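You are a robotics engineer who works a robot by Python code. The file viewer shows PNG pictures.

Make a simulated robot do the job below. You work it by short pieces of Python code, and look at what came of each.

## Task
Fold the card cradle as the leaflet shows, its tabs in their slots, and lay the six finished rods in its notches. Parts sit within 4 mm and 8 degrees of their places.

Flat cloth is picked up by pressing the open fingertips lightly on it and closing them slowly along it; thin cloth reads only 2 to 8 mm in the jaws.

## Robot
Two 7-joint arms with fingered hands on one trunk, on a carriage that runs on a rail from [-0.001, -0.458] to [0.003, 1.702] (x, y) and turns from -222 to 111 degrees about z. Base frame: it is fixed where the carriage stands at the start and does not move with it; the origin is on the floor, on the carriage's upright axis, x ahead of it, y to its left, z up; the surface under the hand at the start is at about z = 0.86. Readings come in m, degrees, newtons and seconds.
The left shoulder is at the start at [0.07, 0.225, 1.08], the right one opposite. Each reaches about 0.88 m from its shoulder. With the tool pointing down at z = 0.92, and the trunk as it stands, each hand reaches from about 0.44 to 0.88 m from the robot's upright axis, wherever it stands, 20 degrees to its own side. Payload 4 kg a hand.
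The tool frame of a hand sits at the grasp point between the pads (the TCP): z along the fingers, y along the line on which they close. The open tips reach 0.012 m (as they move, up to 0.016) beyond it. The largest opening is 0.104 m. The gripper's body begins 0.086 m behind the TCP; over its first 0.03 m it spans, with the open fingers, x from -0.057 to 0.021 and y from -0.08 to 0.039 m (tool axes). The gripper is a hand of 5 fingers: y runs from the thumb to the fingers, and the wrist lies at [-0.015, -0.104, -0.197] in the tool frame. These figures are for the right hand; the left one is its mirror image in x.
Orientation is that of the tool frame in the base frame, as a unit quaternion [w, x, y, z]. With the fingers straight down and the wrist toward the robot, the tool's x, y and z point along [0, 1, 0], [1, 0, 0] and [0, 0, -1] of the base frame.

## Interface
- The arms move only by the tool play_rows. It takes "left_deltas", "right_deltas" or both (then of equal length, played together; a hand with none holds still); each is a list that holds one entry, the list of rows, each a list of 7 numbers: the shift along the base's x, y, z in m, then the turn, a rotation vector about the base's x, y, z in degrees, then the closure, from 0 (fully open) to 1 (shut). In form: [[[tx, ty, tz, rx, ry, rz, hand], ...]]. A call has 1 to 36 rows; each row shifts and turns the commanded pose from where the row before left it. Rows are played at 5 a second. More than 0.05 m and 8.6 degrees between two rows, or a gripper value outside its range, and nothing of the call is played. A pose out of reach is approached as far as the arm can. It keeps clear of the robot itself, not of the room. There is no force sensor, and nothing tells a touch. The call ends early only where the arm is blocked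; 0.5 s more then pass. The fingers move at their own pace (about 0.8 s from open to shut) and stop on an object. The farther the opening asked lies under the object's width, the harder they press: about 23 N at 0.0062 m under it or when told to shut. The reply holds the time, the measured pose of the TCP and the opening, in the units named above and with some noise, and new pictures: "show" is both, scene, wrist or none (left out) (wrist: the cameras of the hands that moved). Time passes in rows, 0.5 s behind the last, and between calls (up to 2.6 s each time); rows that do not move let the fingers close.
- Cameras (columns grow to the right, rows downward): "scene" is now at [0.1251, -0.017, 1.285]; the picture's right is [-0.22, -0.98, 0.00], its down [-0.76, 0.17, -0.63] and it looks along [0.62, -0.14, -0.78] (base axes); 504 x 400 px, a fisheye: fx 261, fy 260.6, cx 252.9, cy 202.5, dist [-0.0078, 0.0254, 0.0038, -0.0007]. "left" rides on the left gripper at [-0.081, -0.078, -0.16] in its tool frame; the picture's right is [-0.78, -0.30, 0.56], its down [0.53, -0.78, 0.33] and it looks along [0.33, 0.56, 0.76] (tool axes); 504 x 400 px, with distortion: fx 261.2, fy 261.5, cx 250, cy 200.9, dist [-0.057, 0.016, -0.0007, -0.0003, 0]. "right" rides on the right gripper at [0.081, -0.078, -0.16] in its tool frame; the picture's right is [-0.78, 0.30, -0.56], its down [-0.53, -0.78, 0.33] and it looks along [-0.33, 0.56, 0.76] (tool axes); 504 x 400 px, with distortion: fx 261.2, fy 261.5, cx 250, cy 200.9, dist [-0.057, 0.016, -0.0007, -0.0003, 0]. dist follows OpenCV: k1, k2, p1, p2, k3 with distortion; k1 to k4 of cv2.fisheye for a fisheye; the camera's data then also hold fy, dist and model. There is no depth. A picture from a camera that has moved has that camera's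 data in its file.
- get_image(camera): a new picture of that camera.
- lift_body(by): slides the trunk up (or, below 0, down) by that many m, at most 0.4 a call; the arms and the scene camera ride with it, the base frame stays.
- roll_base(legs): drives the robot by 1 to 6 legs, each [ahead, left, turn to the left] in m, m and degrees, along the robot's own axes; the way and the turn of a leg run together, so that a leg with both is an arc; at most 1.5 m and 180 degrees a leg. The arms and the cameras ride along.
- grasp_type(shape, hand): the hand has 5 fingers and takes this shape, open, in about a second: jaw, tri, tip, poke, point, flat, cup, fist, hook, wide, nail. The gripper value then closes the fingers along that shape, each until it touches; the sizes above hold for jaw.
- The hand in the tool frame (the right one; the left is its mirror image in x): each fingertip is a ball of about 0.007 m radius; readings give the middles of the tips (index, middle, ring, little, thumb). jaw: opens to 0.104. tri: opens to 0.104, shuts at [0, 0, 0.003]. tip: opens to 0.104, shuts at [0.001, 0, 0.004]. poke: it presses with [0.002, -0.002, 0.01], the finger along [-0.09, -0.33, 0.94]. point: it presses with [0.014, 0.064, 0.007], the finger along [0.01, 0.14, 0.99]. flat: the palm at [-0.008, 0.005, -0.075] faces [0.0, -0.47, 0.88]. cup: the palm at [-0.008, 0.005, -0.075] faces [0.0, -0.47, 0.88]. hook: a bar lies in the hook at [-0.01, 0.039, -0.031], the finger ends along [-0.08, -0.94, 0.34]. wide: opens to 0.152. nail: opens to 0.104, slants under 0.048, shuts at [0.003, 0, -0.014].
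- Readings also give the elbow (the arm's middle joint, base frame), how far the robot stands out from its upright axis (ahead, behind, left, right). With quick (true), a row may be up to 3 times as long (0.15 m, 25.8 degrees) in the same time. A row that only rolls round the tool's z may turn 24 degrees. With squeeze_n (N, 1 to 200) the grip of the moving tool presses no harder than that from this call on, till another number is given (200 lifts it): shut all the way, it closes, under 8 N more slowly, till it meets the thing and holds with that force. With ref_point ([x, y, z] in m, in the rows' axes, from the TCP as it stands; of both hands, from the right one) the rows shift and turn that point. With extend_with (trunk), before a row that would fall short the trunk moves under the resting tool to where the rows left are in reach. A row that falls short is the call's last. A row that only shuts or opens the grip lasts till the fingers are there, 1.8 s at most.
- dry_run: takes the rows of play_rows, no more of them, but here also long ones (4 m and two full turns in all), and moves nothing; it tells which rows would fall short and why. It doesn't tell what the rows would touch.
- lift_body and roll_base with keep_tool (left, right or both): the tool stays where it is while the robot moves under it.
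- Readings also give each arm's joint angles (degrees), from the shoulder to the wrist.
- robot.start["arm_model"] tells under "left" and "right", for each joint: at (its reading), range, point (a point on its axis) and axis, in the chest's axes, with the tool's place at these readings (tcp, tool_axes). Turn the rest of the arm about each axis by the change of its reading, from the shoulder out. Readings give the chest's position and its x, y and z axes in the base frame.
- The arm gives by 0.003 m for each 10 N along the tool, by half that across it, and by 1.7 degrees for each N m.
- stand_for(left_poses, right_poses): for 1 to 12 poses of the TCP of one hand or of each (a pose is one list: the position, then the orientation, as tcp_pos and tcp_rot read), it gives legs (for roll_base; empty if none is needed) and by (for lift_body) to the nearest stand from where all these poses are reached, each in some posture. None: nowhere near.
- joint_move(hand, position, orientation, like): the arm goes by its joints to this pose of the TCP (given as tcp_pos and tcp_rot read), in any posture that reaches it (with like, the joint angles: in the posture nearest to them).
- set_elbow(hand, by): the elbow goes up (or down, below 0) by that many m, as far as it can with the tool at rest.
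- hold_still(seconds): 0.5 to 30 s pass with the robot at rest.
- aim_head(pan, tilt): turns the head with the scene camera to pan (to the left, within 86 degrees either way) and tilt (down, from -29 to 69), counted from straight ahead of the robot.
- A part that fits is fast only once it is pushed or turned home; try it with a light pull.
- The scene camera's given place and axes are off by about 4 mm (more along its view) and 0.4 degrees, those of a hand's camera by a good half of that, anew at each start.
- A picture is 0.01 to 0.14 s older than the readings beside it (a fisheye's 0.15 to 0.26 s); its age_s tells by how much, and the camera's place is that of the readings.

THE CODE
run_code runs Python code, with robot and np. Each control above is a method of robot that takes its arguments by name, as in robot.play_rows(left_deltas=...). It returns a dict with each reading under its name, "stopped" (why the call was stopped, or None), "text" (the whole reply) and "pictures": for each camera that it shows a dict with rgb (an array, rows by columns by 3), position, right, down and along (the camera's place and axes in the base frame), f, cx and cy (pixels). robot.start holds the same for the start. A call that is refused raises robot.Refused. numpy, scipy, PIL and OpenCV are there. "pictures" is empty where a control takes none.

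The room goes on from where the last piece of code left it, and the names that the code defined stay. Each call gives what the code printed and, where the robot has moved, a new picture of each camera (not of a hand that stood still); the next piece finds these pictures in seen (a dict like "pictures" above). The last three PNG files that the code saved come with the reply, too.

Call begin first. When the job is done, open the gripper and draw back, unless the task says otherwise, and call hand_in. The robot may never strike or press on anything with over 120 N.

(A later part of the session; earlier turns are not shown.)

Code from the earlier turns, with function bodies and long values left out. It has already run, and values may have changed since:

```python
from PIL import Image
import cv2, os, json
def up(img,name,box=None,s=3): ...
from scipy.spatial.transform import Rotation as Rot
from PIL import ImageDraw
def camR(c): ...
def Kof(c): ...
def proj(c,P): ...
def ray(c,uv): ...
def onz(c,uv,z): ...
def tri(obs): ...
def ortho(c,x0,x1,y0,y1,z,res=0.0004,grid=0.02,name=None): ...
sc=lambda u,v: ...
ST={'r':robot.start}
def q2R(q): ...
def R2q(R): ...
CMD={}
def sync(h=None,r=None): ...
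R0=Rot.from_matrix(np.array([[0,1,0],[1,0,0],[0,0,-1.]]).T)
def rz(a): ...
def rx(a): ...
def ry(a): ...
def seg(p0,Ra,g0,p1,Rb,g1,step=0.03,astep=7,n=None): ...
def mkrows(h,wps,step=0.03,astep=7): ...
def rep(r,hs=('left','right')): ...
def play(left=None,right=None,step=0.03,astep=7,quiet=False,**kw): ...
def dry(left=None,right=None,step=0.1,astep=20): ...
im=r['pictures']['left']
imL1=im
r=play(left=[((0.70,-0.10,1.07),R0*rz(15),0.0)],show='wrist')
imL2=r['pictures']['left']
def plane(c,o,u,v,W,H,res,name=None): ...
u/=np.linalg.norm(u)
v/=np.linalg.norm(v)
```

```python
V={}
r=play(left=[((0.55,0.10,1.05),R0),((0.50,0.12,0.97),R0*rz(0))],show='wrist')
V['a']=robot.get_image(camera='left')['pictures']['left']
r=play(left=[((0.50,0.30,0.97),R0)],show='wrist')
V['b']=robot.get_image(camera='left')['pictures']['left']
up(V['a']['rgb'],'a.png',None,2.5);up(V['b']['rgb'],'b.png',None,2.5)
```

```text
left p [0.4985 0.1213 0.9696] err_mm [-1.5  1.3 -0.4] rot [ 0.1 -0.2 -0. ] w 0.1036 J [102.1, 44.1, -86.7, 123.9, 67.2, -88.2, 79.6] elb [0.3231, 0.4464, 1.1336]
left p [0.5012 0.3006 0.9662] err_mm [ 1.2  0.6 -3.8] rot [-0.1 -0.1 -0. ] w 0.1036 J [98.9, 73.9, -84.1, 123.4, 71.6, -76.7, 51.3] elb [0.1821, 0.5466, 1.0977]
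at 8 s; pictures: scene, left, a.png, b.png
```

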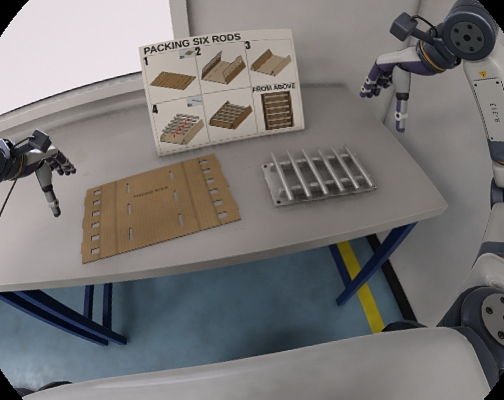

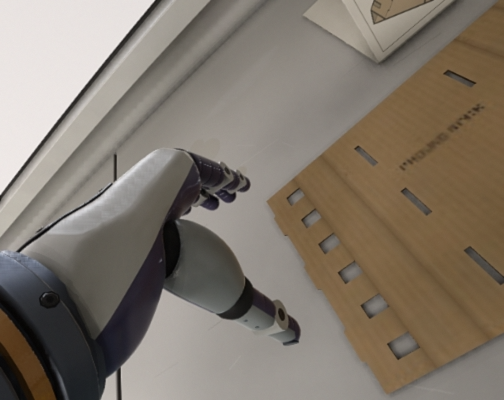

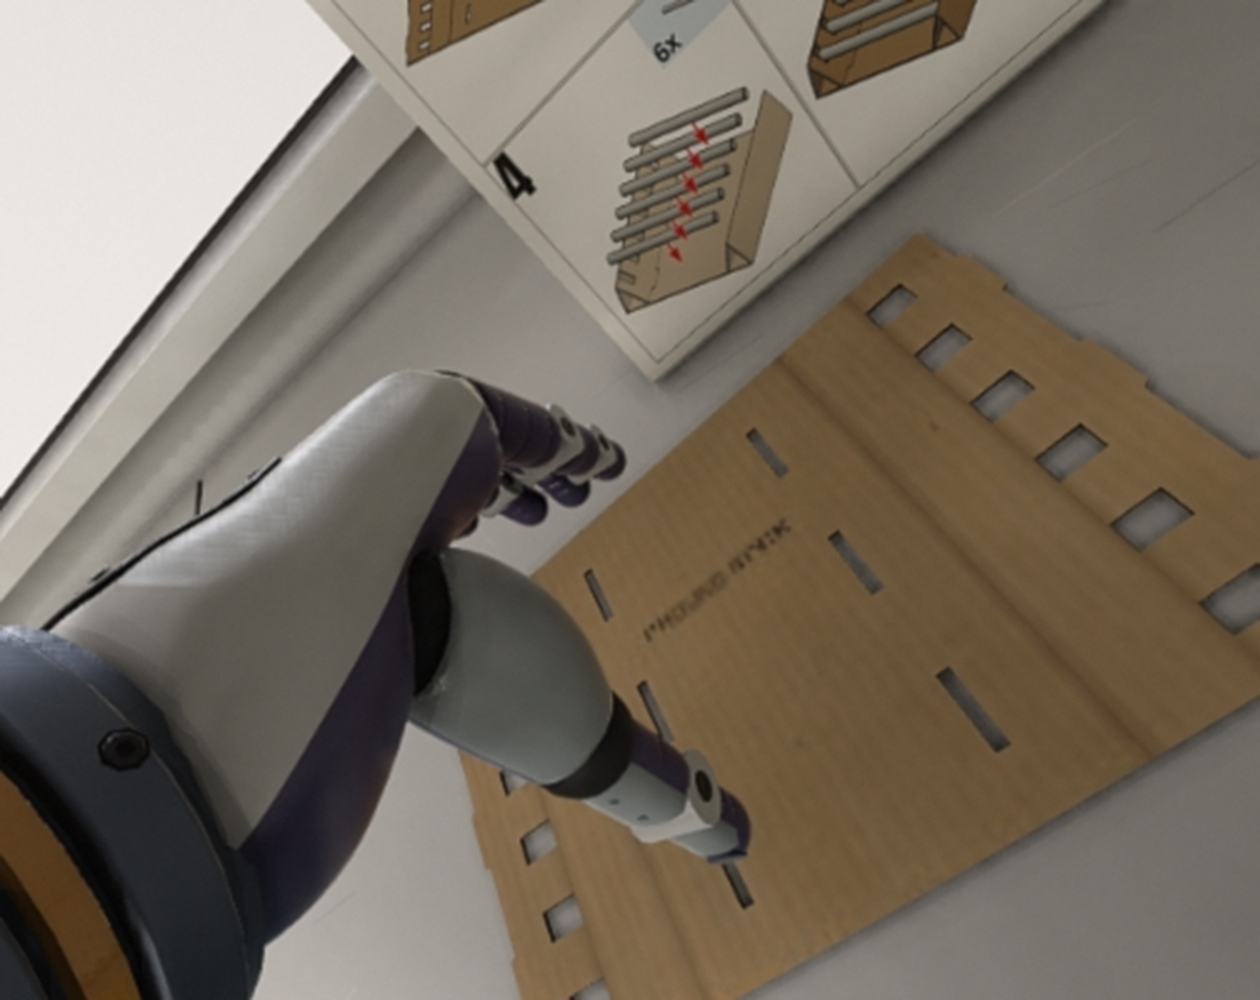

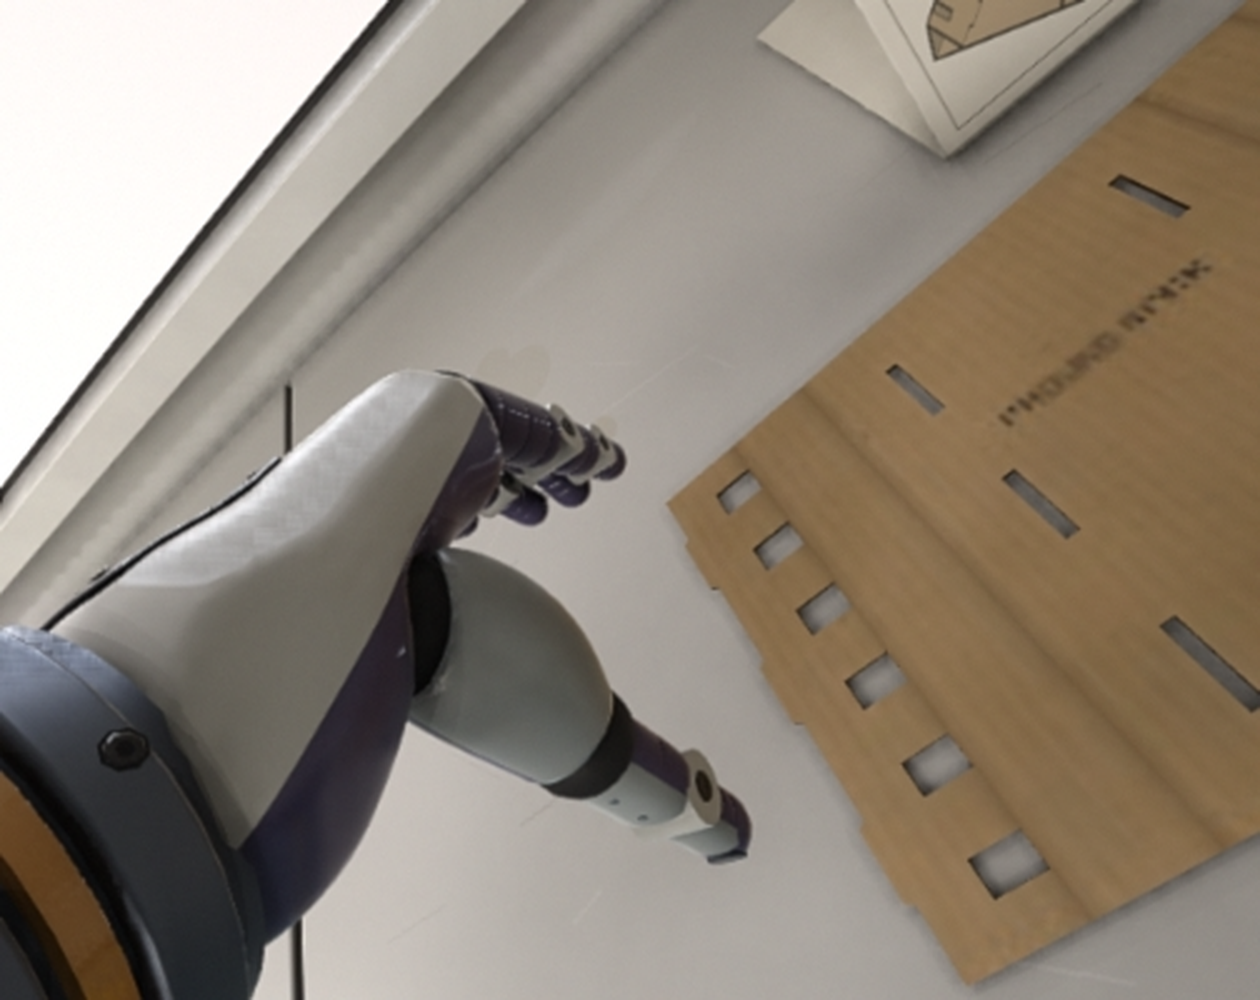

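```python
def snap(h,wait=0):
    if wait: ST['r']=robot.hold_still(seconds=wait)
    r=robot.get_image(camera=h); ST['r']=r
    return r['pictures'][h]
r=robot.hold_still(seconds=1); rep(r,['left']); print(r['chest position'])
V['b']=snap('left')
r=play(left=[((0.50,0.03,0.97),R0)])
V['c']=snap('left',1); rep(ST['r'],['left']); print(ST['r']['chest position'])
ortho(V['a'],0.37,0.67,-0.08,0.33,0.855,res=0.0003,name='a.png')
ortho(V['b'],0.37,0.67,-0.08,0.33,0.855,res=0.0003,name='b.png')
ortho(V['c'],0.37,0.67,-0.08,0.33,0.855,res=0.0003,name='c.png')
```

```text
left p [0.5011 0.3002 0.9664] err_mm [ 1.1  0.2 -3.6] rot [ 0.  -0.2 -0. ] w 0.1036 J [98.9, 73.8, -84.2, 123.5, 71.5, -76.8, 51.4] elb [0.1821, 0.5466, 1.0977]
[-0.0004, 0.001, 1.0817]
left p [0.4976 0.0288 0.9681] err_mm [-2.4 -1.2 -1.9] rot [ 0.2  0.  -0. ] w 0.1036 J [102.3, 27.1, -88.0, 116.8, 66.2, -91.5, 88.9] elb [0.3764, 0.3622, 1.151]
Traceback (most recent call last):
  File "code8", line 9, in <module>
    V['c']=snap('left',1); rep(ST['r'],['left']); print(ST['r']['chest position'])
                           ~~~^^^^^^^^^^^^^^^^^^
  File "code4", line 31, in rep
    p=np.array(r[h+'_tcp_pos']);e=(q2R(r[h+'_tcp_rot'])*CMD[h]['R'].inv()).as_rotvec(degrees=True)
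               ~^^^^^^^^^^^^^^
KeyError: 'left_tcp_pos'
at 12 s; pictures: scene, left
```

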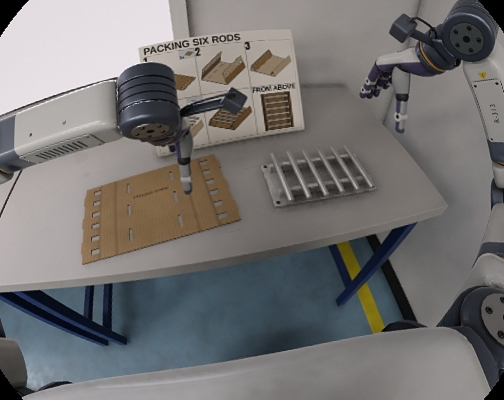

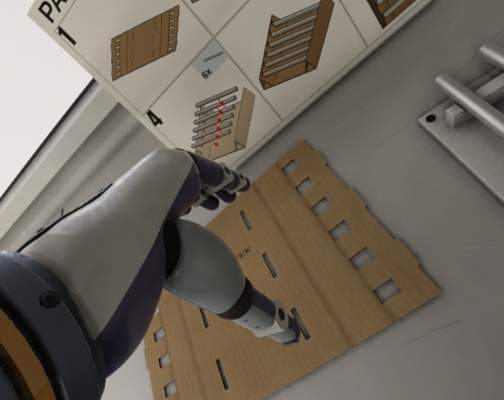

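```python
def snap(h,wait=0):
    if wait: ST['r']=robot.hold_still(seconds=wait)
    r=robot.get_image(camera=h)
    return r['pictures'][h]
for i in range(3):
    ST['r']=robot.hold_still(seconds=0.5); rep(ST['r'],['left']); print(ST['r']['chest position'],ST['r']['robot x, y, heading'])
ortho(V['a'],0.37,0.67,-0.08,0.33,0.855,res=0.0003,name='a.png')
ortho(V['b'],0.37,0.67,-0.08,0.33,0.855,res=0.0003,name='b.png')
ortho(V['c'],0.37,0.67,-0.08,0.33,0.855,res=0.0003,name='c.png')
```

```text
left p [0.4979 0.0291 0.9679] err_mm [-2.1 -0.9 -2.1] rot [ 0.1 -0.1 -0. ] w 0.1036 J [102.3, 27.2, -88.0, 116.8, 66.1, -91.4, 88.9] elb [0.3757, 0.3652, 1.15]
[0.0014, 0.0007, 1.0837] [-0.0042, -0.0018, -0.2]
left p [0.4979 0.0291 0.9679] err_mm [-2.1 -0.9 -2.1] rot [ 0.1 -0.1 -0. ] w 0.1036 J [102.3, 27.2, -88.0, 116.8, 66.1, -91.4, 88.9] elb [0.3757, 0.3652, 1.15]
[0.0014, 0.0007, 1.0837] [-0.0042, -0.0018, -0.2]
left p [0.4978 0.0291 0.9679] err_mm [-2.2 -0.9 -2.1] rot [ 0.1 -0.1 -0. ] w 0.1036 J [102.3, 27.2, -88.0, 116.8, 66.1, -91.4, 88.9] elb [0.3757, 0.3652, 1.15]
[0.0014, 0.0007, 1.0837] [-0.0042, -0.0018, -0.2]
at 14 s; pictures: scene, a.png, b.png, c.png
```

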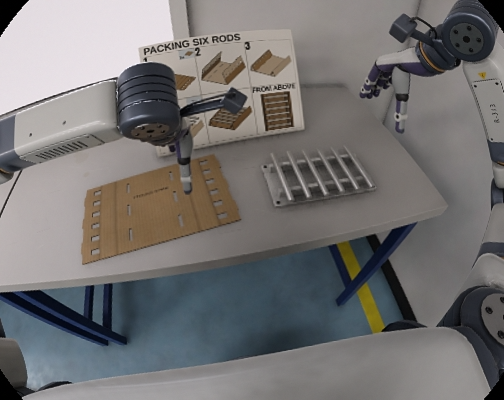

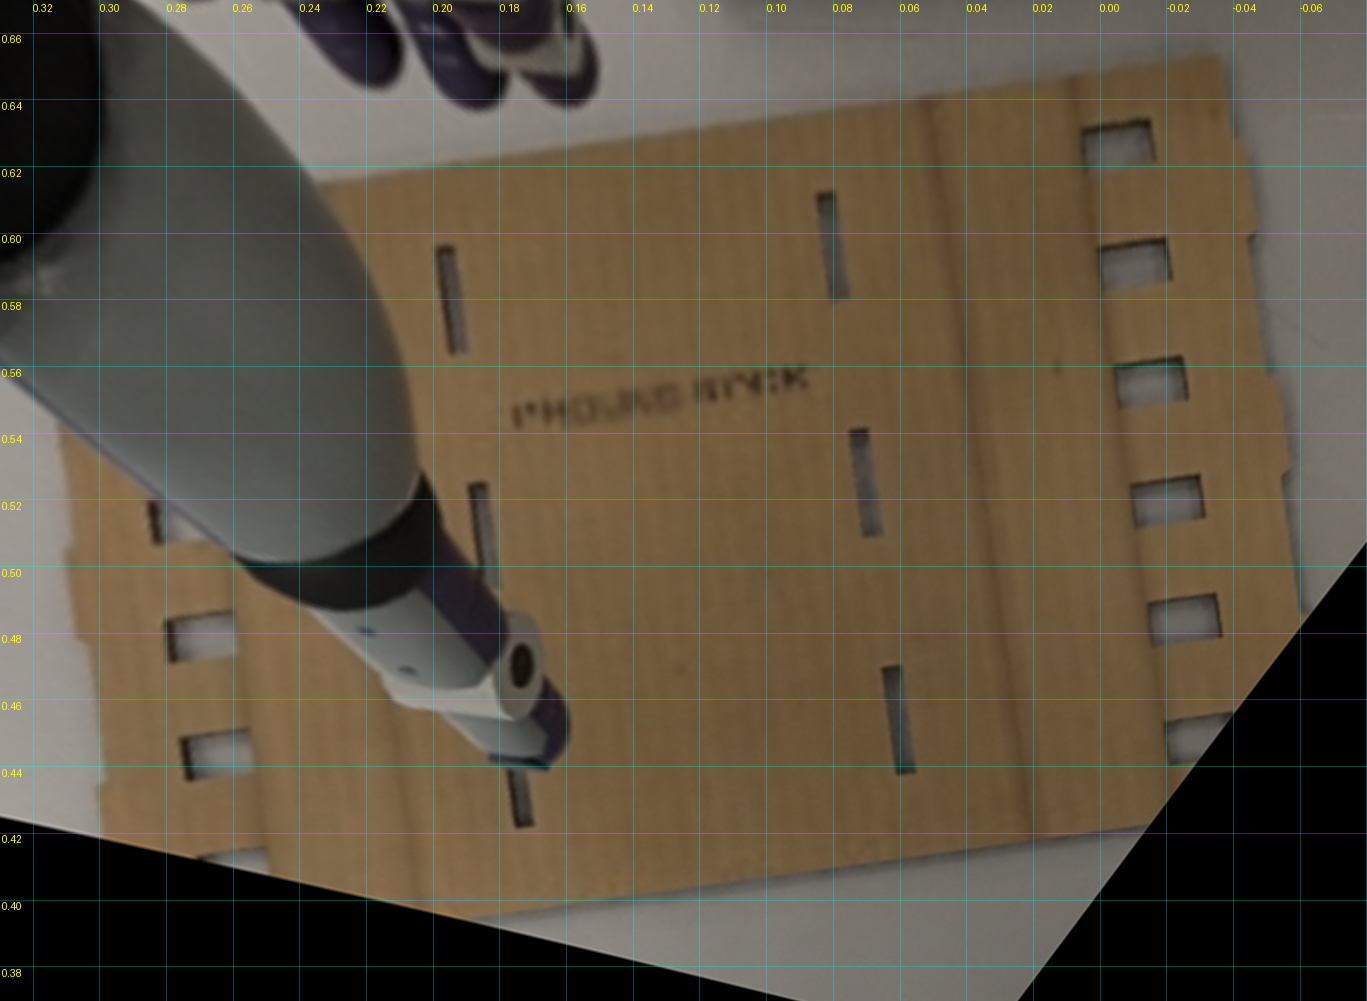

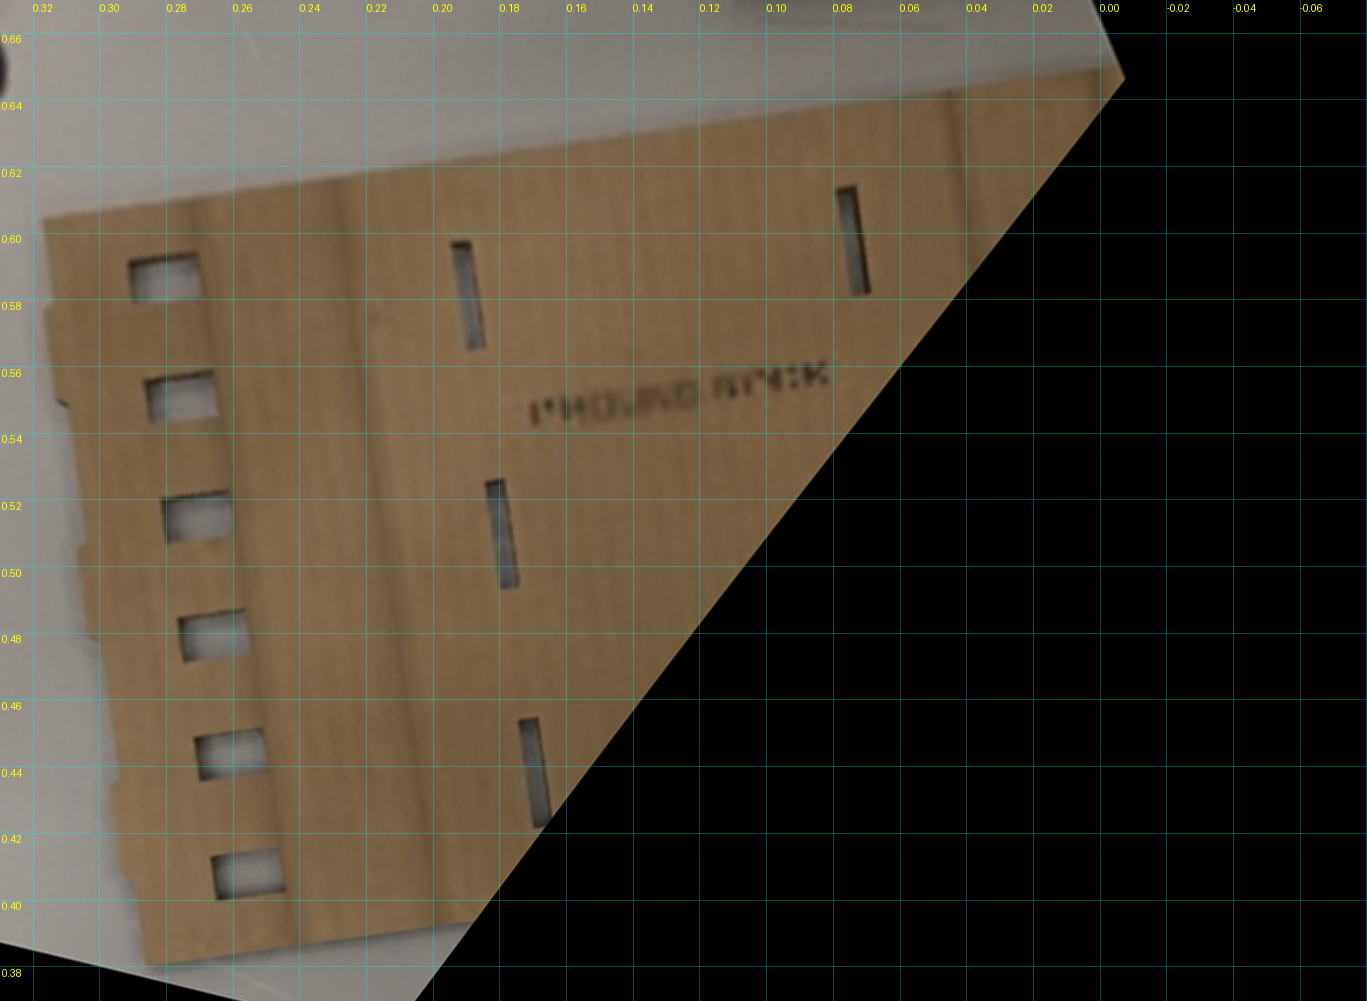

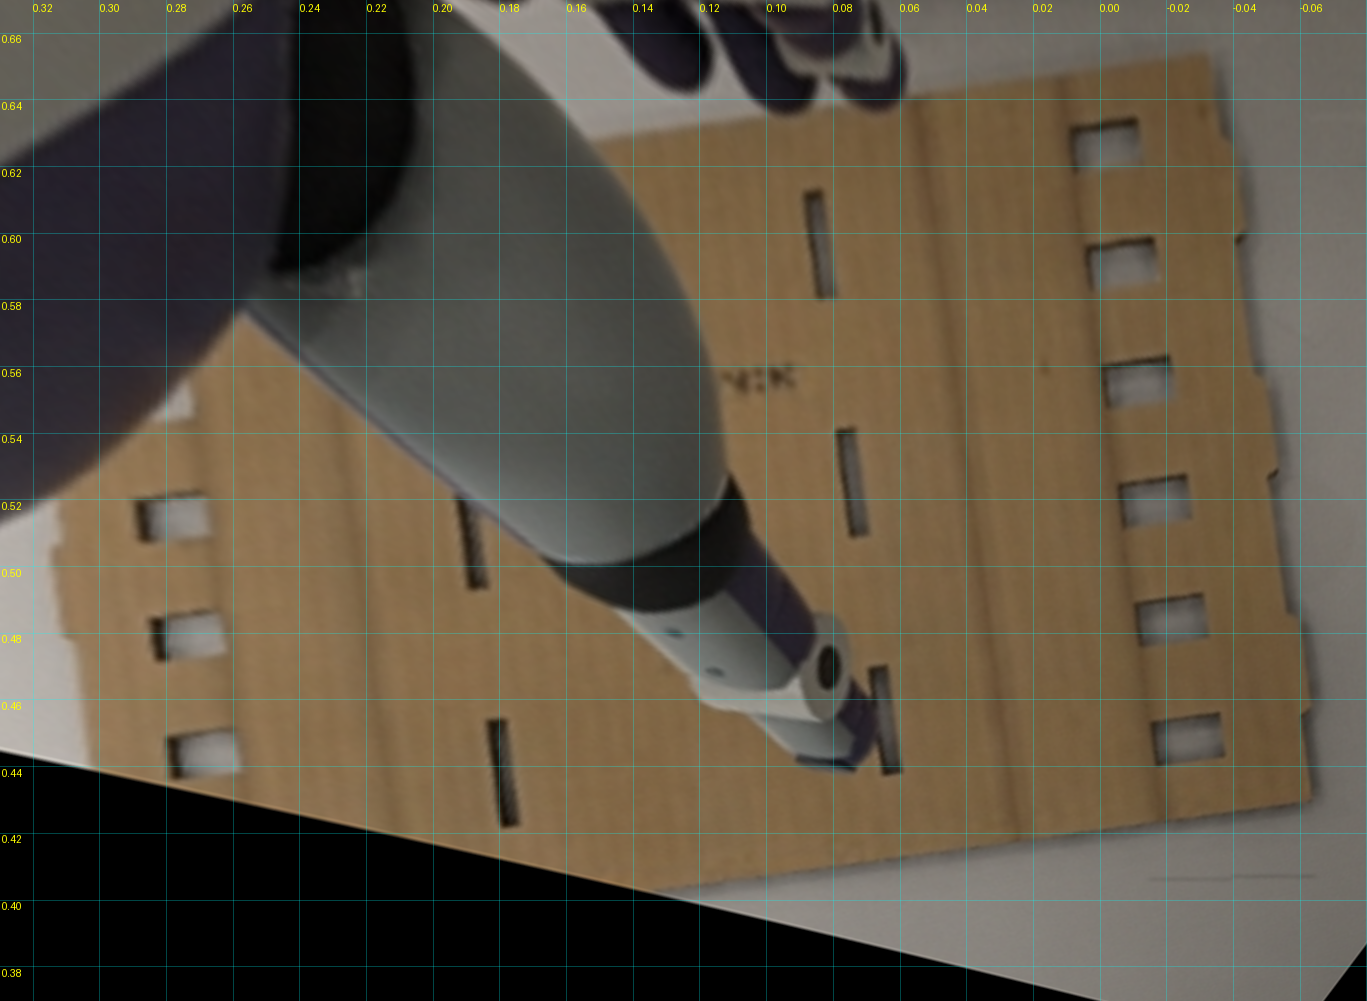

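```python
play(left=[((0.50,0.16,1.02),R0)])
r=robot.roll_base(legs=[[0,0.13,0]]); ST['r']=r; print(r['text']); sync()
```

```text
left p [0.4987 0.1607 1.0183] err_mm [-1.3  0.7 -1.7] rot [-0.2 -0.2 -0. ] w 0.1036 J [106.3, 50.2, -82.7, 122.2, 74.1, -89.5, 71.2] elb [0.2912, 0.4745, 1.1476]
time_s: 17.1
left_tcp_pos: [0.4989, 0.2913, 1.0173]
left_tcp_rot: [0.001, 0.706, 0.708, 0.001]
left_gripper_width: 0.1036
left_shape: jaw
left_fingertips: [[-0.0059, 0.0575, 0.0029], [0.0112, 0.0585, 0.0036], [0.0278, 0.0595, 0.0], [0.0424, 0.0571, -0.0189], [0.0001, -0.0587, 0.0022]]
left_joint angles: [106.2, 50.0, -82.8, 122.0, 74.1, -89.5, 71.2]
left_elbow: [0.2933, 0.6033, 1.1465]
right_tcp_pos: [0.4618, -0.2033, 1.0809]
right_tcp_rot: [0.0, 0.707, 0.707, 0.0]
right_gripper_width: 0.1035
right_shape: jaw
right_fingertips: [[0.0055, 0.0581, 0.003], [-0.0117, 0.0583, 0.0043], [-0.0282, 0.0591, -0.0001], [-0.0427, 0.0566, -0.0191], [0.0001, -0.0588, 0.0015]]
right_joint angles: [72.1, 65.3, -26.9, 119.1, -103.0, 108.7, -140.2]
right_elbow: [0.2167, -0.3963, 1.051]
trunk travel left (down, up): [-0.576, 0.364]
robot x, y, heading: [-0.001, 0.1323, -0.0]
stands out: [0.576, 0.228, 1.791, 0.81]
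chest position: [-0.0, 0.1303, 1.0812]
chest axes: [[1.0, 0.0001, 0.0], [-0.0001, 1.0, 0.0006], [0.0, -0.0006, 1.0]]
head pan, tilt: [-12.8, 50.9]
at 17 s; pictures: scene, right, left
```

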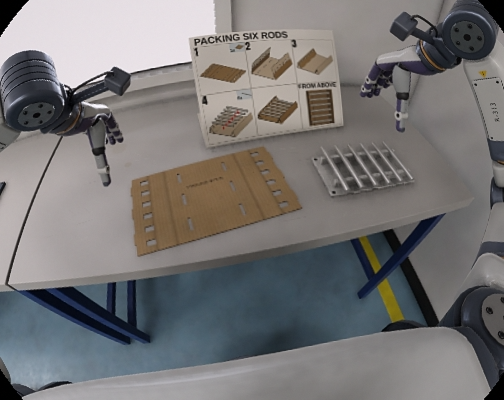

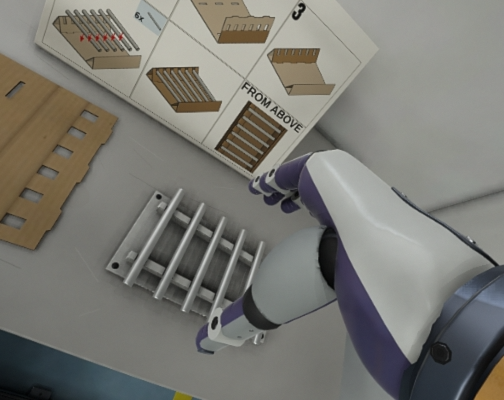

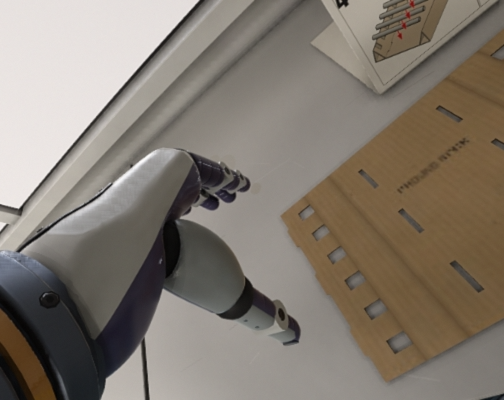

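```python
for a in (45,70,98):
    print(a,dry(right=[((0.52,-0.06,0.98),rz(a)*R0),((0.52,-0.05,0.87),),((0.52,0.08,0.87),)])['text'])
for a in (-45,-82):
    print(a,dry(left=[((0.50,0.32,0.98),rz(a)*R0),((0.50,0.31,0.87),),((0.50,0.12,0.87),)])['text'])
```

```text
45 every row is in reach
right fingertips at the last pose, as now bent (base frame): [[0.556, 0.125, 0.867], [0.568, 0.114, 0.866], [0.58, 0.102, 0.87], [0.59, 0.09, 0.889], [0.477, 0.038, 0.868]]
70 right hand would fall short: row 3, 4, 5, 6, 7, 8 (row 3: joint 7 at its end (1 is at the shoulder); short by 0.031 m and 12.0 degrees; another posture of the arm reaches the last pose; with extend_with the robot looks for a place from which the rows are in reach)
right fingertips at the last pose, as now bent (base frame): [[0.533, 0.136, 0.867], [0.55, 0.131, 0.866], [0.566, 0.125, 0.87], [0.579, 0.118, 0.889], [0.499, 0.024, 0.868]]
98 right hand would fall short: row 3, 4, 5, 6, 7, 8, 9 (row 3: joint 7 at its end (1 is at the shoulder); short by 0.04 m and 21.0 degrees; another posture of the arm reaches the last pose; with extend_with the robot looks for a place from which the rows are in reach)
right fingertips at the last pose, as now bent (base frame): [[0.505, 0.136, 0.867], [0.521, 0.14, 0.866], [0.538, 0.142, 0.87], [0.553, 0.142, 0.889], [0.527, 0.021, 0.868]]
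-45 every row is in reach
left fingertips at the last pose, as now bent (base frame): [[0.538, 0.076, 0.867], [0.55, 0.087, 0.866], [0.563, 0.099, 0.87], [0.572, 0.111, 0.889], [0.459, 0.163, 0.869]]
-82 every row is in reach
left fingertips at the last pose, as now bent (base frame): [[0.503, 0.063, 0.867], [0.52, 0.064, 0.866], [0.537, 0.065, 0.87], [0.551, 0.07, 0.889], [0.493, 0.18, 0.868]]
at 17 s; pictures: scene
```

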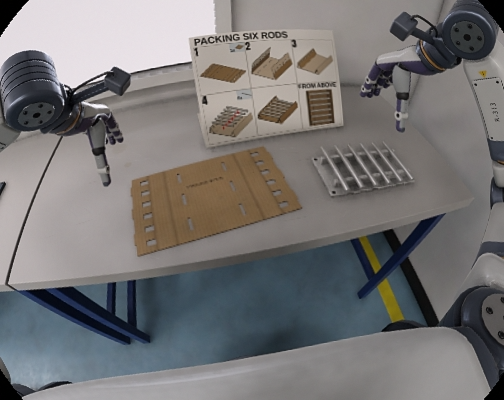

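```python
from scipy.optimize import least_squares
AM=robot.start['arm_model']
def fk(h,q,chest=None,allp=False):
    m=AM[h]; chest=np.array(ST['r']['chest position']) if chest is None else np.array(chest)
    R=np.eye(3);t=np.zeros(3);pts=[]
    for i in range(7):
        a=np.array(m['axis'][i]);p=np.array(m['point'][i])
        pts.append(R@p+t+chest)
        Ri=Rot.from_rotvec(a/np.linalg.norm(a)*np.radians(q[i]-m['at'][i])).as_matrix()
        t=R@(p-Ri@p)+t; R=R@Ri
    p=R@np.array(m['tcp'])+t+chest; Rt=Rot.from_matrix(R@np.array(m['tool_axes']).T)
    return (p,Rt,np.array(pts)) if allp else (p,Rt)
def ik(h,p,R,q0,chest=None,w=0.0002):
    rg=np.array(AM[h]['range']); q0=np.clip(np.array(q0,float),rg[:,0]+2.1,rg[:,1]-2.1)
    def f(q):
        a,b=fk(h,q,chest); return np.r_[(a-p)*10,(b*R.inv()).as_rotvec(),(q-q0)*w]
    s=least_squares(f,q0,bounds=(rg[:,0]+2,rg[:,1]-2))
    e=f(s.x); return np.round(s.x,1),round(np.linalg.norm(e[:3])*100,1),round(np.degrees(np.linalg.norm(e[3:6])),1)
for h in ('left','right'):
    print(fk(h,ST['r'][h+'_joint angles'])[0],ST['r'][h+'_tcp_pos'])
ql=[106.2, 50.0, -82.8, 122.0, 74.1, -89.5, 71.2]
print(fk('right',ql)[0],fk('right',ql)[1].as_matrix().round(2))
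for p,a in [((0.5,-0.10,1.05),45),((0.5,-0.10,1.05),98),((0.52,-0.05,0.87),98),((0.52,0.08,0.87),98)]:
    print(ik('right',np.array(p),rz(a)*R0,ql))
```

```text
[0.4998 0.2912 1.0179] [0.4989, 0.2913, 1.0173]
[ 0.4605 -0.2047  1.0814] [0.4618, -0.2033, 1.0809]
[ 0.5001 -0.0307  1.0178] [[-0.  1. -0.]
 [ 1.  0. -0.]
 [-0. -0. -1.]]
(array([ 98.4,  64. , -70.2, 109.9, 100.9, -77.3,   4.2]), np.float64(0.0), np.float64(0.0))
(array([  84.5,   49.6,  -51.9,   88.8,  117.7, -101.8,  -48.4]), np.float64(0.0), np.float64(0.0))
(array([ 70.4,  49. , -64.3,  93.2, 108.7, -80.8, -57.3]), np.float64(0.0), np.float64(0.0))
(array([ 73. ,  33.5, -68.2,  92.6, 101.3, -75.2, -43.6]), np.float64(0.0), np.float64(0.0))
at 17 s; pictures: none, as the robot has not moved
```

```python
play(right=[((0.47,-0.17,1.14),rz(20)*R0)])
p=np.array([0.48,-0.15,1.14]);Rr=rz(45)*R0
q=ik('right',p,Rr,ql);print(q)
try:
    r=robot.joint_move(hand='right',position=list(map(float,p)),orientation=list(map(float,R2q(Rr))),like=list(map(float,q[0]))); ST['r']=r; print(r['text']); sync('right')
except robot.Refused as e: print('refused',e)
```

```text
right p [ 0.4672 -0.172   1.1397] err_mm [-2.8 -2.  -0.3] rot [-0.2 -0.   0.2] w 0.1035 J [90.7, 61.3, -39.4, 108.2, -90.2, 105.5, -155.6] elb [0.2466, -0.3854, 1.0957]
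(array([105.7,  63.9, -62.9, 100. , 107.8, -91.6,  -0.8]), np.float64(0.0), np.float64(0.0))
time_s: 24.6
left_tcp_pos: [0.4995, 0.2927, 1.0168]
left_tcp_rot: [0.001, 0.706, 0.708, 0.001]
left_gripper_width: 0.1036
left_shape: jaw
left_fingertips: [[-0.0059, 0.0575, 0.0029], [0.0112, 0.0585, 0.0036], [0.0278, 0.0595, 0.0], [0.0424, 0.0571, -0.0189], [0.0001, -0.0587, 0.0022]]
left_joint angles: [105.9, 50.1, -82.9, 122.2, 73.7, -89.3, 71.3]
left_elbow: [0.2936, 0.6044, 1.15]
right_tcp_pos: [0.4813, -0.1506, 1.1394]
right_tcp_rot: [0.0, 0.383, 0.924, 0.001]
right_gripper_width: 0.1038
right_shape: jaw
right_fingertips: [[0.0055, 0.0581, 0.003], [-0.0117, 0.0583, 0.0043], [-0.0282, 0.0591, -0.0001], [-0.0427, 0.0566, -0.0191], [0.0001, -0.0588, 0.0015]]
right_joint angles: [101.0, 63.4, -57.3, 100.8, 106.1, -93.2, -0.1]
right_elbow: [0.23, -0.3901, 1.127]
trunk travel left (down, up): [-0.576, 0.364]
robot x, y, heading: [-0.001, 0.1325, -0.0]
stands out: [0.576, 0.228, 1.791, 0.81]
chest position: [0.0004, 0.1317, 1.0846]
chest axes: [[1.0, 0.0002, 0.0002], [-0.0002, 1.0, 0.0], [-0.0002, 0.0, 1.0]]
head pan, tilt: [-12.8, 50.9]
at 25 s; pictures: scene, right
```

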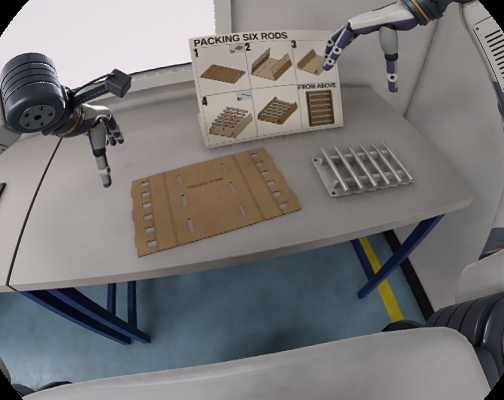

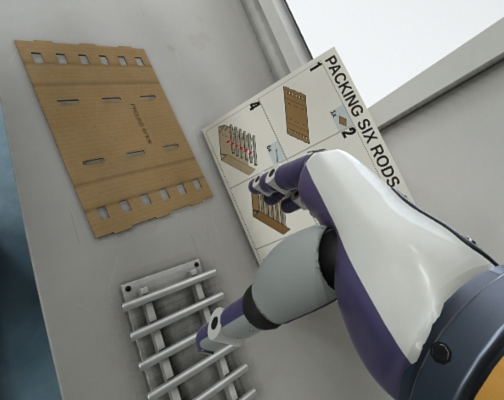

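```python
r=robot.aim_head(pan=0,tilt=52); ST['r']=r
CAL=[]
def grab(hs,wait=0.5):
    ST['r']=robot.hold_still(seconds=wait); out={}
    for h in hs:
        c=dict(snap(h)); c['name']=h; c['r']={k:v for k,v in ST['r'].items() if k not in('pictures','text')}; out[h]=c
    return out
play(left=[((0.50,0.30,1.0),rz(-45)*R0)],right=[((0.52,-0.06,1.0),rz(45)*R0)]); CAL+=grab(['left','right','scene']).values()
play(left=[((0.52,0.28,0.95),rz(-82)*R0)],right=[((0.56,-0.03,0.95),rz(98)*R0)]); CAL+=grab(['left','right','scene']).values()
play(left=[((0.56,0.38,0.98),rz(-60)*R0)],right=[((0.56,0.10,0.96),rz(60)*R0)]); CAL+=grab(['left','right']).values()
play(left=[((0.54,0.20,0.96),rz(-40)*R0)],right=[((0.52,-0.10,0.98),rz(20)*R0)]); CAL+=grab(['left','right']).values()
def sheet(cs,name,s=1,n=3):
    ims=[Image.fromarray(c['rgb']) if isinstance(c,dict) else c for c in cs]
    ims=[i.resize((int(i.width*s),int(i.height*s)),Image.LANCZOS) for i in ims]
    w=max(i.width for i in ims);h=max(i.height for i in ims)
    o=Image.new('RGB',(w*min(n,len(ims)),h*((len(ims)+n-1)//n)))
    for k,i in enumerate(ims): o.paste(i,((k%n)*w,(k//n)*h))
    o.save(name)
sheet([c for c in CAL if c['name']!='scene'],'a.png')
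```

```text
left p [0.5008 0.3001 1.0002] err_mm [0.8 0.1 0.2] rot [ 0.1 -0.1 -0.3] w 0.1036 J [96.3, 59.0, -77.0, 115.6, 92.6, -69.0, 13.7] elb [0.2603, 0.6378, 1.1087]
right p [ 0.5184 -0.058   1.0009] err_mm [-1.6  2.   0.9] rot [-0. -0. -0.] w 0.1038 J [87.8, 58.5, -66.9, 111.6, 91.2, -73.5, 9.0] elb [0.2645, -0.3732, 1.087]
left p [0.5215 0.2808 0.9501] err_mm [1.5 0.8 0.1] rot [ 0.1 -0.2 -0.2] w 0.1036 J [85.5, 50.4, -74.0, 99.6, 109.6, -71.9, -34.6] elb [0.3003, 0.6043, 1.0778]
right p [ 0.5582 -0.0294  0.9506] err_mm [-1.8  0.6  0.6] rot [ 0.1 -0.1 -0.1] w 0.1038 J [80.4, 41.3, -64.6, 82.6, 111.4, -87.3, -55.4] elb [0.3349, -0.3028, 1.0548]
left p [0.5592 0.3804 0.9825] err_mm [-0.8  0.4  2.5] rot [-0.1 -0.  -0.3] w 0.1036 J [88.5, 59.3, -71.4, 94.5, 106.2, -73.6, -25.0] elb [0.261, 0.6397, 1.0824]
right p [0.5596 0.1022 0.9596] err_mm [-0.4  2.2 -0.4] rot [-0.1  0.1 -0.1] w 0.1038 J [86.3, 32.9, -72.1, 97.1, 86.6, -69.5, 3.7] elb [0.3655, -0.2604, 1.0709]
left p [0.5416 0.2032 0.9619] err_mm [1.6 3.2 1.9] rot [ 0.3 -0.  -0.1] w 0.1036 J [94.1, 41.3, -81.2, 108.9, 78.6, -67.6, 30.4] elb [0.3364, 0.5676, 1.1017]
right p [ 0.5184 -0.0995  0.9824] err_mm [-1.6  0.5  2.4] rot [ 0.1  0.1 -0.2] w 0.1038 J [88.9, 63.9, -70.1, 118.3, 77.6, -76.2, 35.2] elb [0.2386, -0.3896, 1.0832]
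at 36 s; pictures: scene, right, left, a.png
```

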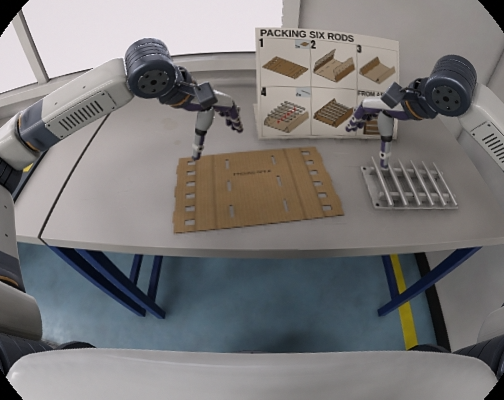

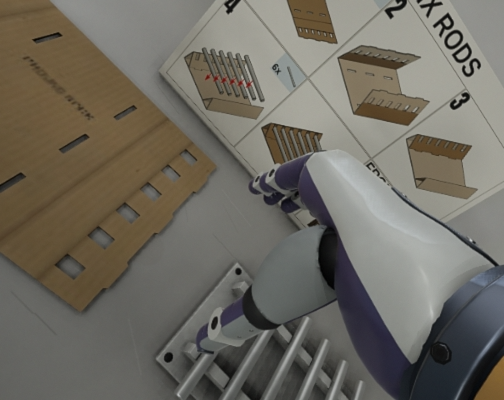

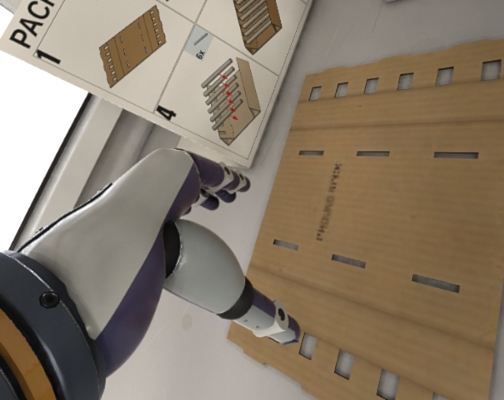

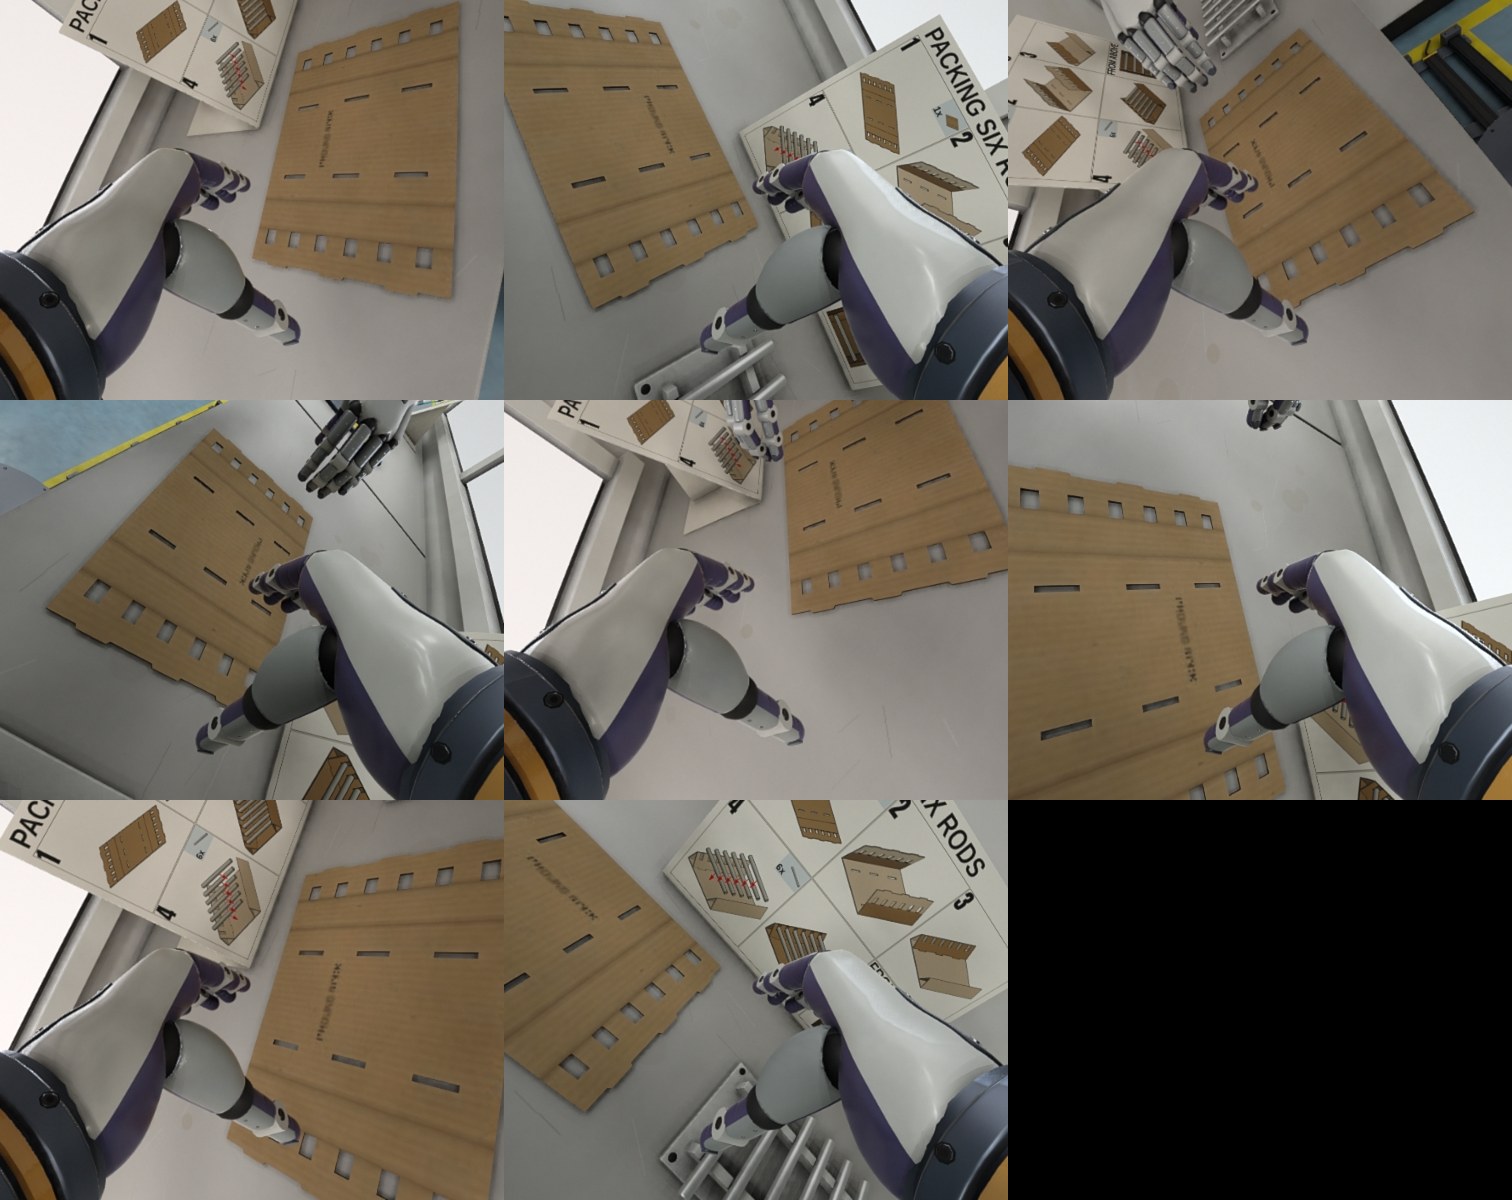

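```python
def cardpt(cp,uvw):
    uvw=np.asarray(uvw,float); return rz(cp[2]).apply(uvw.reshape(-1,3)).reshape(uvw.shape)+np.array([cp[0],cp[1],cp[3]])
def holes(d):
    H=[]
    for s in(-1,1):
        for k in(-1,0,1): H.append((k*d[0],s*d[1],0.016,0.003))
        for k in range(6): H.append(((k-2.5)*d[2],s*d[3],0.007,0.010))
    return H
d0=[0.070,0.057,0.035,0.142]
cp0=[0.5145,0.130,7.8,0.8615]
def brown(rgb):
    f=rgb.astype(float); return (f[...,0]-f[...,2])/(f.sum(-1)+20)
def detect(c,cp,d,m=0.006):
    out=[]
    for i,(u0,v0,hu,hv) in enumerate(holes(d)):
        U,Vv=np.meshgrid(np.arange(-hu-m,hu+m,0.0003)+u0,np.arange(-hv-m,hv+m,0.0003)+v0,indexing='ij')
        uv=proj(c,cardpt(cp,np.stack([U,Vv,0*U],-1))).astype(np.float32)
        if uv[...,0].min()<2 or uv[...,0].max()>501 or uv[...,1].min()<2 or uv[...,1].max()>397: continue
        b=brown(cv2.remap(c['rgb'],uv[...,0],uv[...,1],cv2.INTER_LINEAR))
        ring=np.r_[b[0],b[-1],b[:,0],b[:,-1]]; bb=np.median(ring)
        if bb<0.1 or ring.min()<bb*0.6: continue
        lo=np.percentile(b,2)
        if lo>bb*0.6: continue
        w=np.clip((bb*0.8-b)/(bb*0.8-lo),0,1)
        cu,cv=(w*U).sum()/w.sum(),(w*Vv).sum()/w.sum()
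        out.append((i,proj(c,cardpt(cp,[cu,cv,0]))))
    return out
OFF={k:np.zeros(6) for k in('left','right','scene')}
def fixcam(c,o=None,name=None):
    if c.get('fixed'): return c
    o=OFF[name or c['name']] if o is None else o
    Rm=camR(c); R2=Rot.from_rotvec(o[3:]).as_matrix()@Rm
    e=dict(c); e['position']=c['position']+o[:3]@Rm; e['right'],e['down'],e['along']=R2; e['fixed']=True
    return e
for k in 'abc': V[k]=dict(V[k]); V[k]['name']='left'
views=CAL+[V[k] for k in 'abc']
cp,dd=np.array(cp0),np.array(d0)
names=['left','right','scene']
for it in range(3):
    obs=[detect(fixcam(c),cp,dd) for c in views]
    print([len(o) for o in obs])
    def res(x):
        cp_,d_=x[:4],x[4:8]; H=np.array([(h[0],h[1],0) for h in holes(d_)]); W=cardpt(cp_,H); r=[]
        for j,(c,o) in enumerate(zip(views,obs)):
            if not o: continue
            k=names.index(c['name']); c2=fixcam(c,x[8+6*k:14+6*k]); c2['position']=c2['position']+x[26+3*j:29+3*j]
            r.append(((proj(c2,W[[i for i,_ in o]])-np.array([u for _,u in o]))/0.4).ravel())
        r.append(x[8:26]/np.r_[[.0025]*3,[.005]*3,[.0025]*3,[.005]*3,[.005]*3,[.008]*3]); r.append(x[26:]/0.0007)
        return np.concatenate(r)
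    x0=np.r_[cp,dd,OFF['left'],OFF['right'],OFF['scene'],np.zeros(3*len(views))]
    s=least_squares(res,x0,loss='soft_l1',x_scale='jac'); x=s.x
    cp,dd=x[:4],x[4:8]
    for k,n in enumerate(names): OFF[n]=x[8+6*k:14+6*k]
    print(cp,dd,np.sqrt(np.mean(s.fun**2)))
print(OFF); print((x[26:].reshape(-1,3)*1000).round(1))
print(np.sqrt(np.diag(np.linalg.inv(s.jac.T@s.jac)))[:14])
```

```text
[11, 17, 16, 14, 8, 15, 10, 13, 12, 9, 11, 9, 10]
[0.5142 0.1276 7.7959 0.8619] [0.0698 0.0562 0.0349 0.1425] 0.47522537057118863
[18, 17, 18, 14, 14, 18, 13, 12, 12, 9, 11, 9, 10]
[0.5143 0.1275 7.8228 0.8618] [0.0698 0.0562 0.0349 0.1426] 0.49209397384286996
[18, 17, 18, 14, 14, 17, 13, 12, 12, 9, 11, 9, 10]
[0.5143 0.1275 7.8219 0.8618] [0.0698 0.0562 0.0349 0.1426] 0.49071755377110204
{'left': array([-0.0005,  0.0009,  0.0009,  0.0005,  0.0033, -0.0041]), 'right': array([ 0.0036, -0.0002,  0.0055,  0.001 ,  0.0015,  0.0025]), 'scene': array([ 0.0009, -0.0032, -0.0064, -0.    , -0.0013,  0.0067])}
[[-0.5  0.3 -0.8]
 [ 0.1 -0.7 -0.5]
 [ 0.   0.   0. ]
 [ 0.4  0.3  0.4]
 [ 0.2  1.1  0.2]
 [-0.  -0.   0.1]
 [ 0.2 -0.7 -1.2]
 [-0.9  0.4  0.6]
 [ 0.5  0.   0.5]
 [-0.1 -0.2 -0.2]
 [-0.   0.1  0.7]
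 [ 0.1  0.1 -0.1]
 [-0.1 -0.6 -0.1]]
[0.0005 0.0005 0.1197 0.0024 0.0002 0.0002 0.0001 0.0004 0.0014 0.0011 0.0019 0.0015 0.0015 0.0018]
at 36 s; pictures: none, as the robot has not moved
```

```python
def rect(c,cp,u0,u1,v0,v1,w=0.0015,res=0.0002,grid=0.01,name=None):
    U,Vv=np.meshgrid(np.arange(u1,u0,-res),np.arange(v1,v0,-res),indexing='ij')
    uv=proj(fixcam(c),cardpt(cp,np.stack([U,Vv,0*U+w],-1))).astype(np.float32)
    im=Image.fromarray(cv2.remap(c['rgb'],uv[...,0],uv[...,1],cv2.INTER_CUBIC))
    d=ImageDraw.Draw(im,'RGBA')
    if grid:
      for x in np.arange(np.ceil(u0/grid)*grid,u1,grid):
        r=(u1-x)/res; d.line([(0,r),(im.width,r)],fill=(0,255,255,60)); d.text((2,r),'%d'%round(x*1000),fill=(255,255,0,255))
      for y in np.arange(np.ceil(v0/grid)*grid,v1,grid):
        r=(v1-y)/res; d.line([(r,0),(r,im.height)],fill=(0,255,255,60)); d.text((r,2),'%d'%round(y*1000),fill=(255,255,0,255))
    if name: im.save(name)
    return im
sheet([rect(V['b'],cp,-0.12,0.12,0.04,0.19),rect(V['c'],cp,-0.12,0.12,-0.19,-0.04)],'a.png')
r=robot.grasp_type(shape='nail',hand='right'); ST['r']=r; print(r['right_fingertips'],r['right_gripper_width'])
play(left=[((0.50,0.30,0.98),rz(-60)*R0)],right=[((0.48,0.05,0.98),rz(98)*R0,0.0)])
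ims=[]
for g in (0.4,0.6,0.7,0.8,0.9,1.0):
    r=play(right=[(None,None,g),(None,None,g)],quiet=True); print(g,r['right_fingertips'],r['right_gripper_width'])
    G=grab(['right','scene']); ims.append(Image.fromarray(G['right']['rgb']).crop((170,140,370,360)))
sheet(ims,'b.png',2.5)
```

```text
[[0.0011, 0.0583, 0.003], [-0.009, -0.0025, -0.0427], [-0.0247, -0.0072, -0.0502], [-0.0373, -0.0085, -0.0553], [0.0001, -0.0588, 0.0015]] 0.1034
left p [0.4994 0.2994 0.9799] err_mm [-0.6 -0.6 -0.1] rot [-0.   0.1 -0.1] w 0.1036 J [91.5, 58.5, -74.4, 111.4, 101.2, -68.6, -6.4] elb [0.2648, 0.6346, 1.0901]
right p [0.4792 0.0524 0.9808] err_mm [-0.8  2.4  0.8] rot [ 0.  -0.2  0.4] w 0.1041 J [85.3, 40.1, -66.4, 100.7, 112.2, -81.0, -35.9] elb [0.3428, -0.2964, 1.0673]
0.4 [[0.0, 0.0386, -0.0028], [-0.0096, -0.0039, -0.0467], [-0.0253, -0.0072, -0.0553], [-0.0362, -0.0079, -0.0619], [-0.0008, -0.0384, -0.004]] 0.0618
0.6 [[0.0012, 0.0285, -0.0139], [-0.0096, -0.0039, -0.0467], [-0.0254, -0.0072, -0.056], [-0.0358, -0.0089, -0.0617], [0.0015, -0.0296, -0.0142]] 0.0423
0.7 [[0.0019, 0.0227, -0.0141], [-0.0096, -0.0039, -0.0467], [-0.0254, -0.0072, -0.056], [-0.0358, -0.0089, -0.0617], [0.0025, -0.0232, -0.0151]] 0.0314
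0.8 [[0.0022, 0.0169, -0.0142], [-0.0096, -0.0039, -0.0467], [-0.0249, -0.0066, -0.0549], [-0.0366, -0.0078, -0.0606], [0.0022, -0.0181, -0.015]] 0.0208
0.9 [[0.0038, 0.0122, -0.0129], [-0.0096, -0.0039, -0.0467], [-0.0247, -0.0077, -0.0561], [-0.0359, -0.0079, -0.0616], [0.0009, -0.013, -0.0148]] 0.0097
1.0 [[0.0054, 0.0024, -0.0141], [-0.009, -0.0039, -0.0511], [-0.0249, -0.0069, -0.0583], [-0.036, -0.008, -0.0649], [0.0024, -0.0058, -0.016]] 0.0
at 52 s; pictures: scene, right, left, a.png, b.png
```

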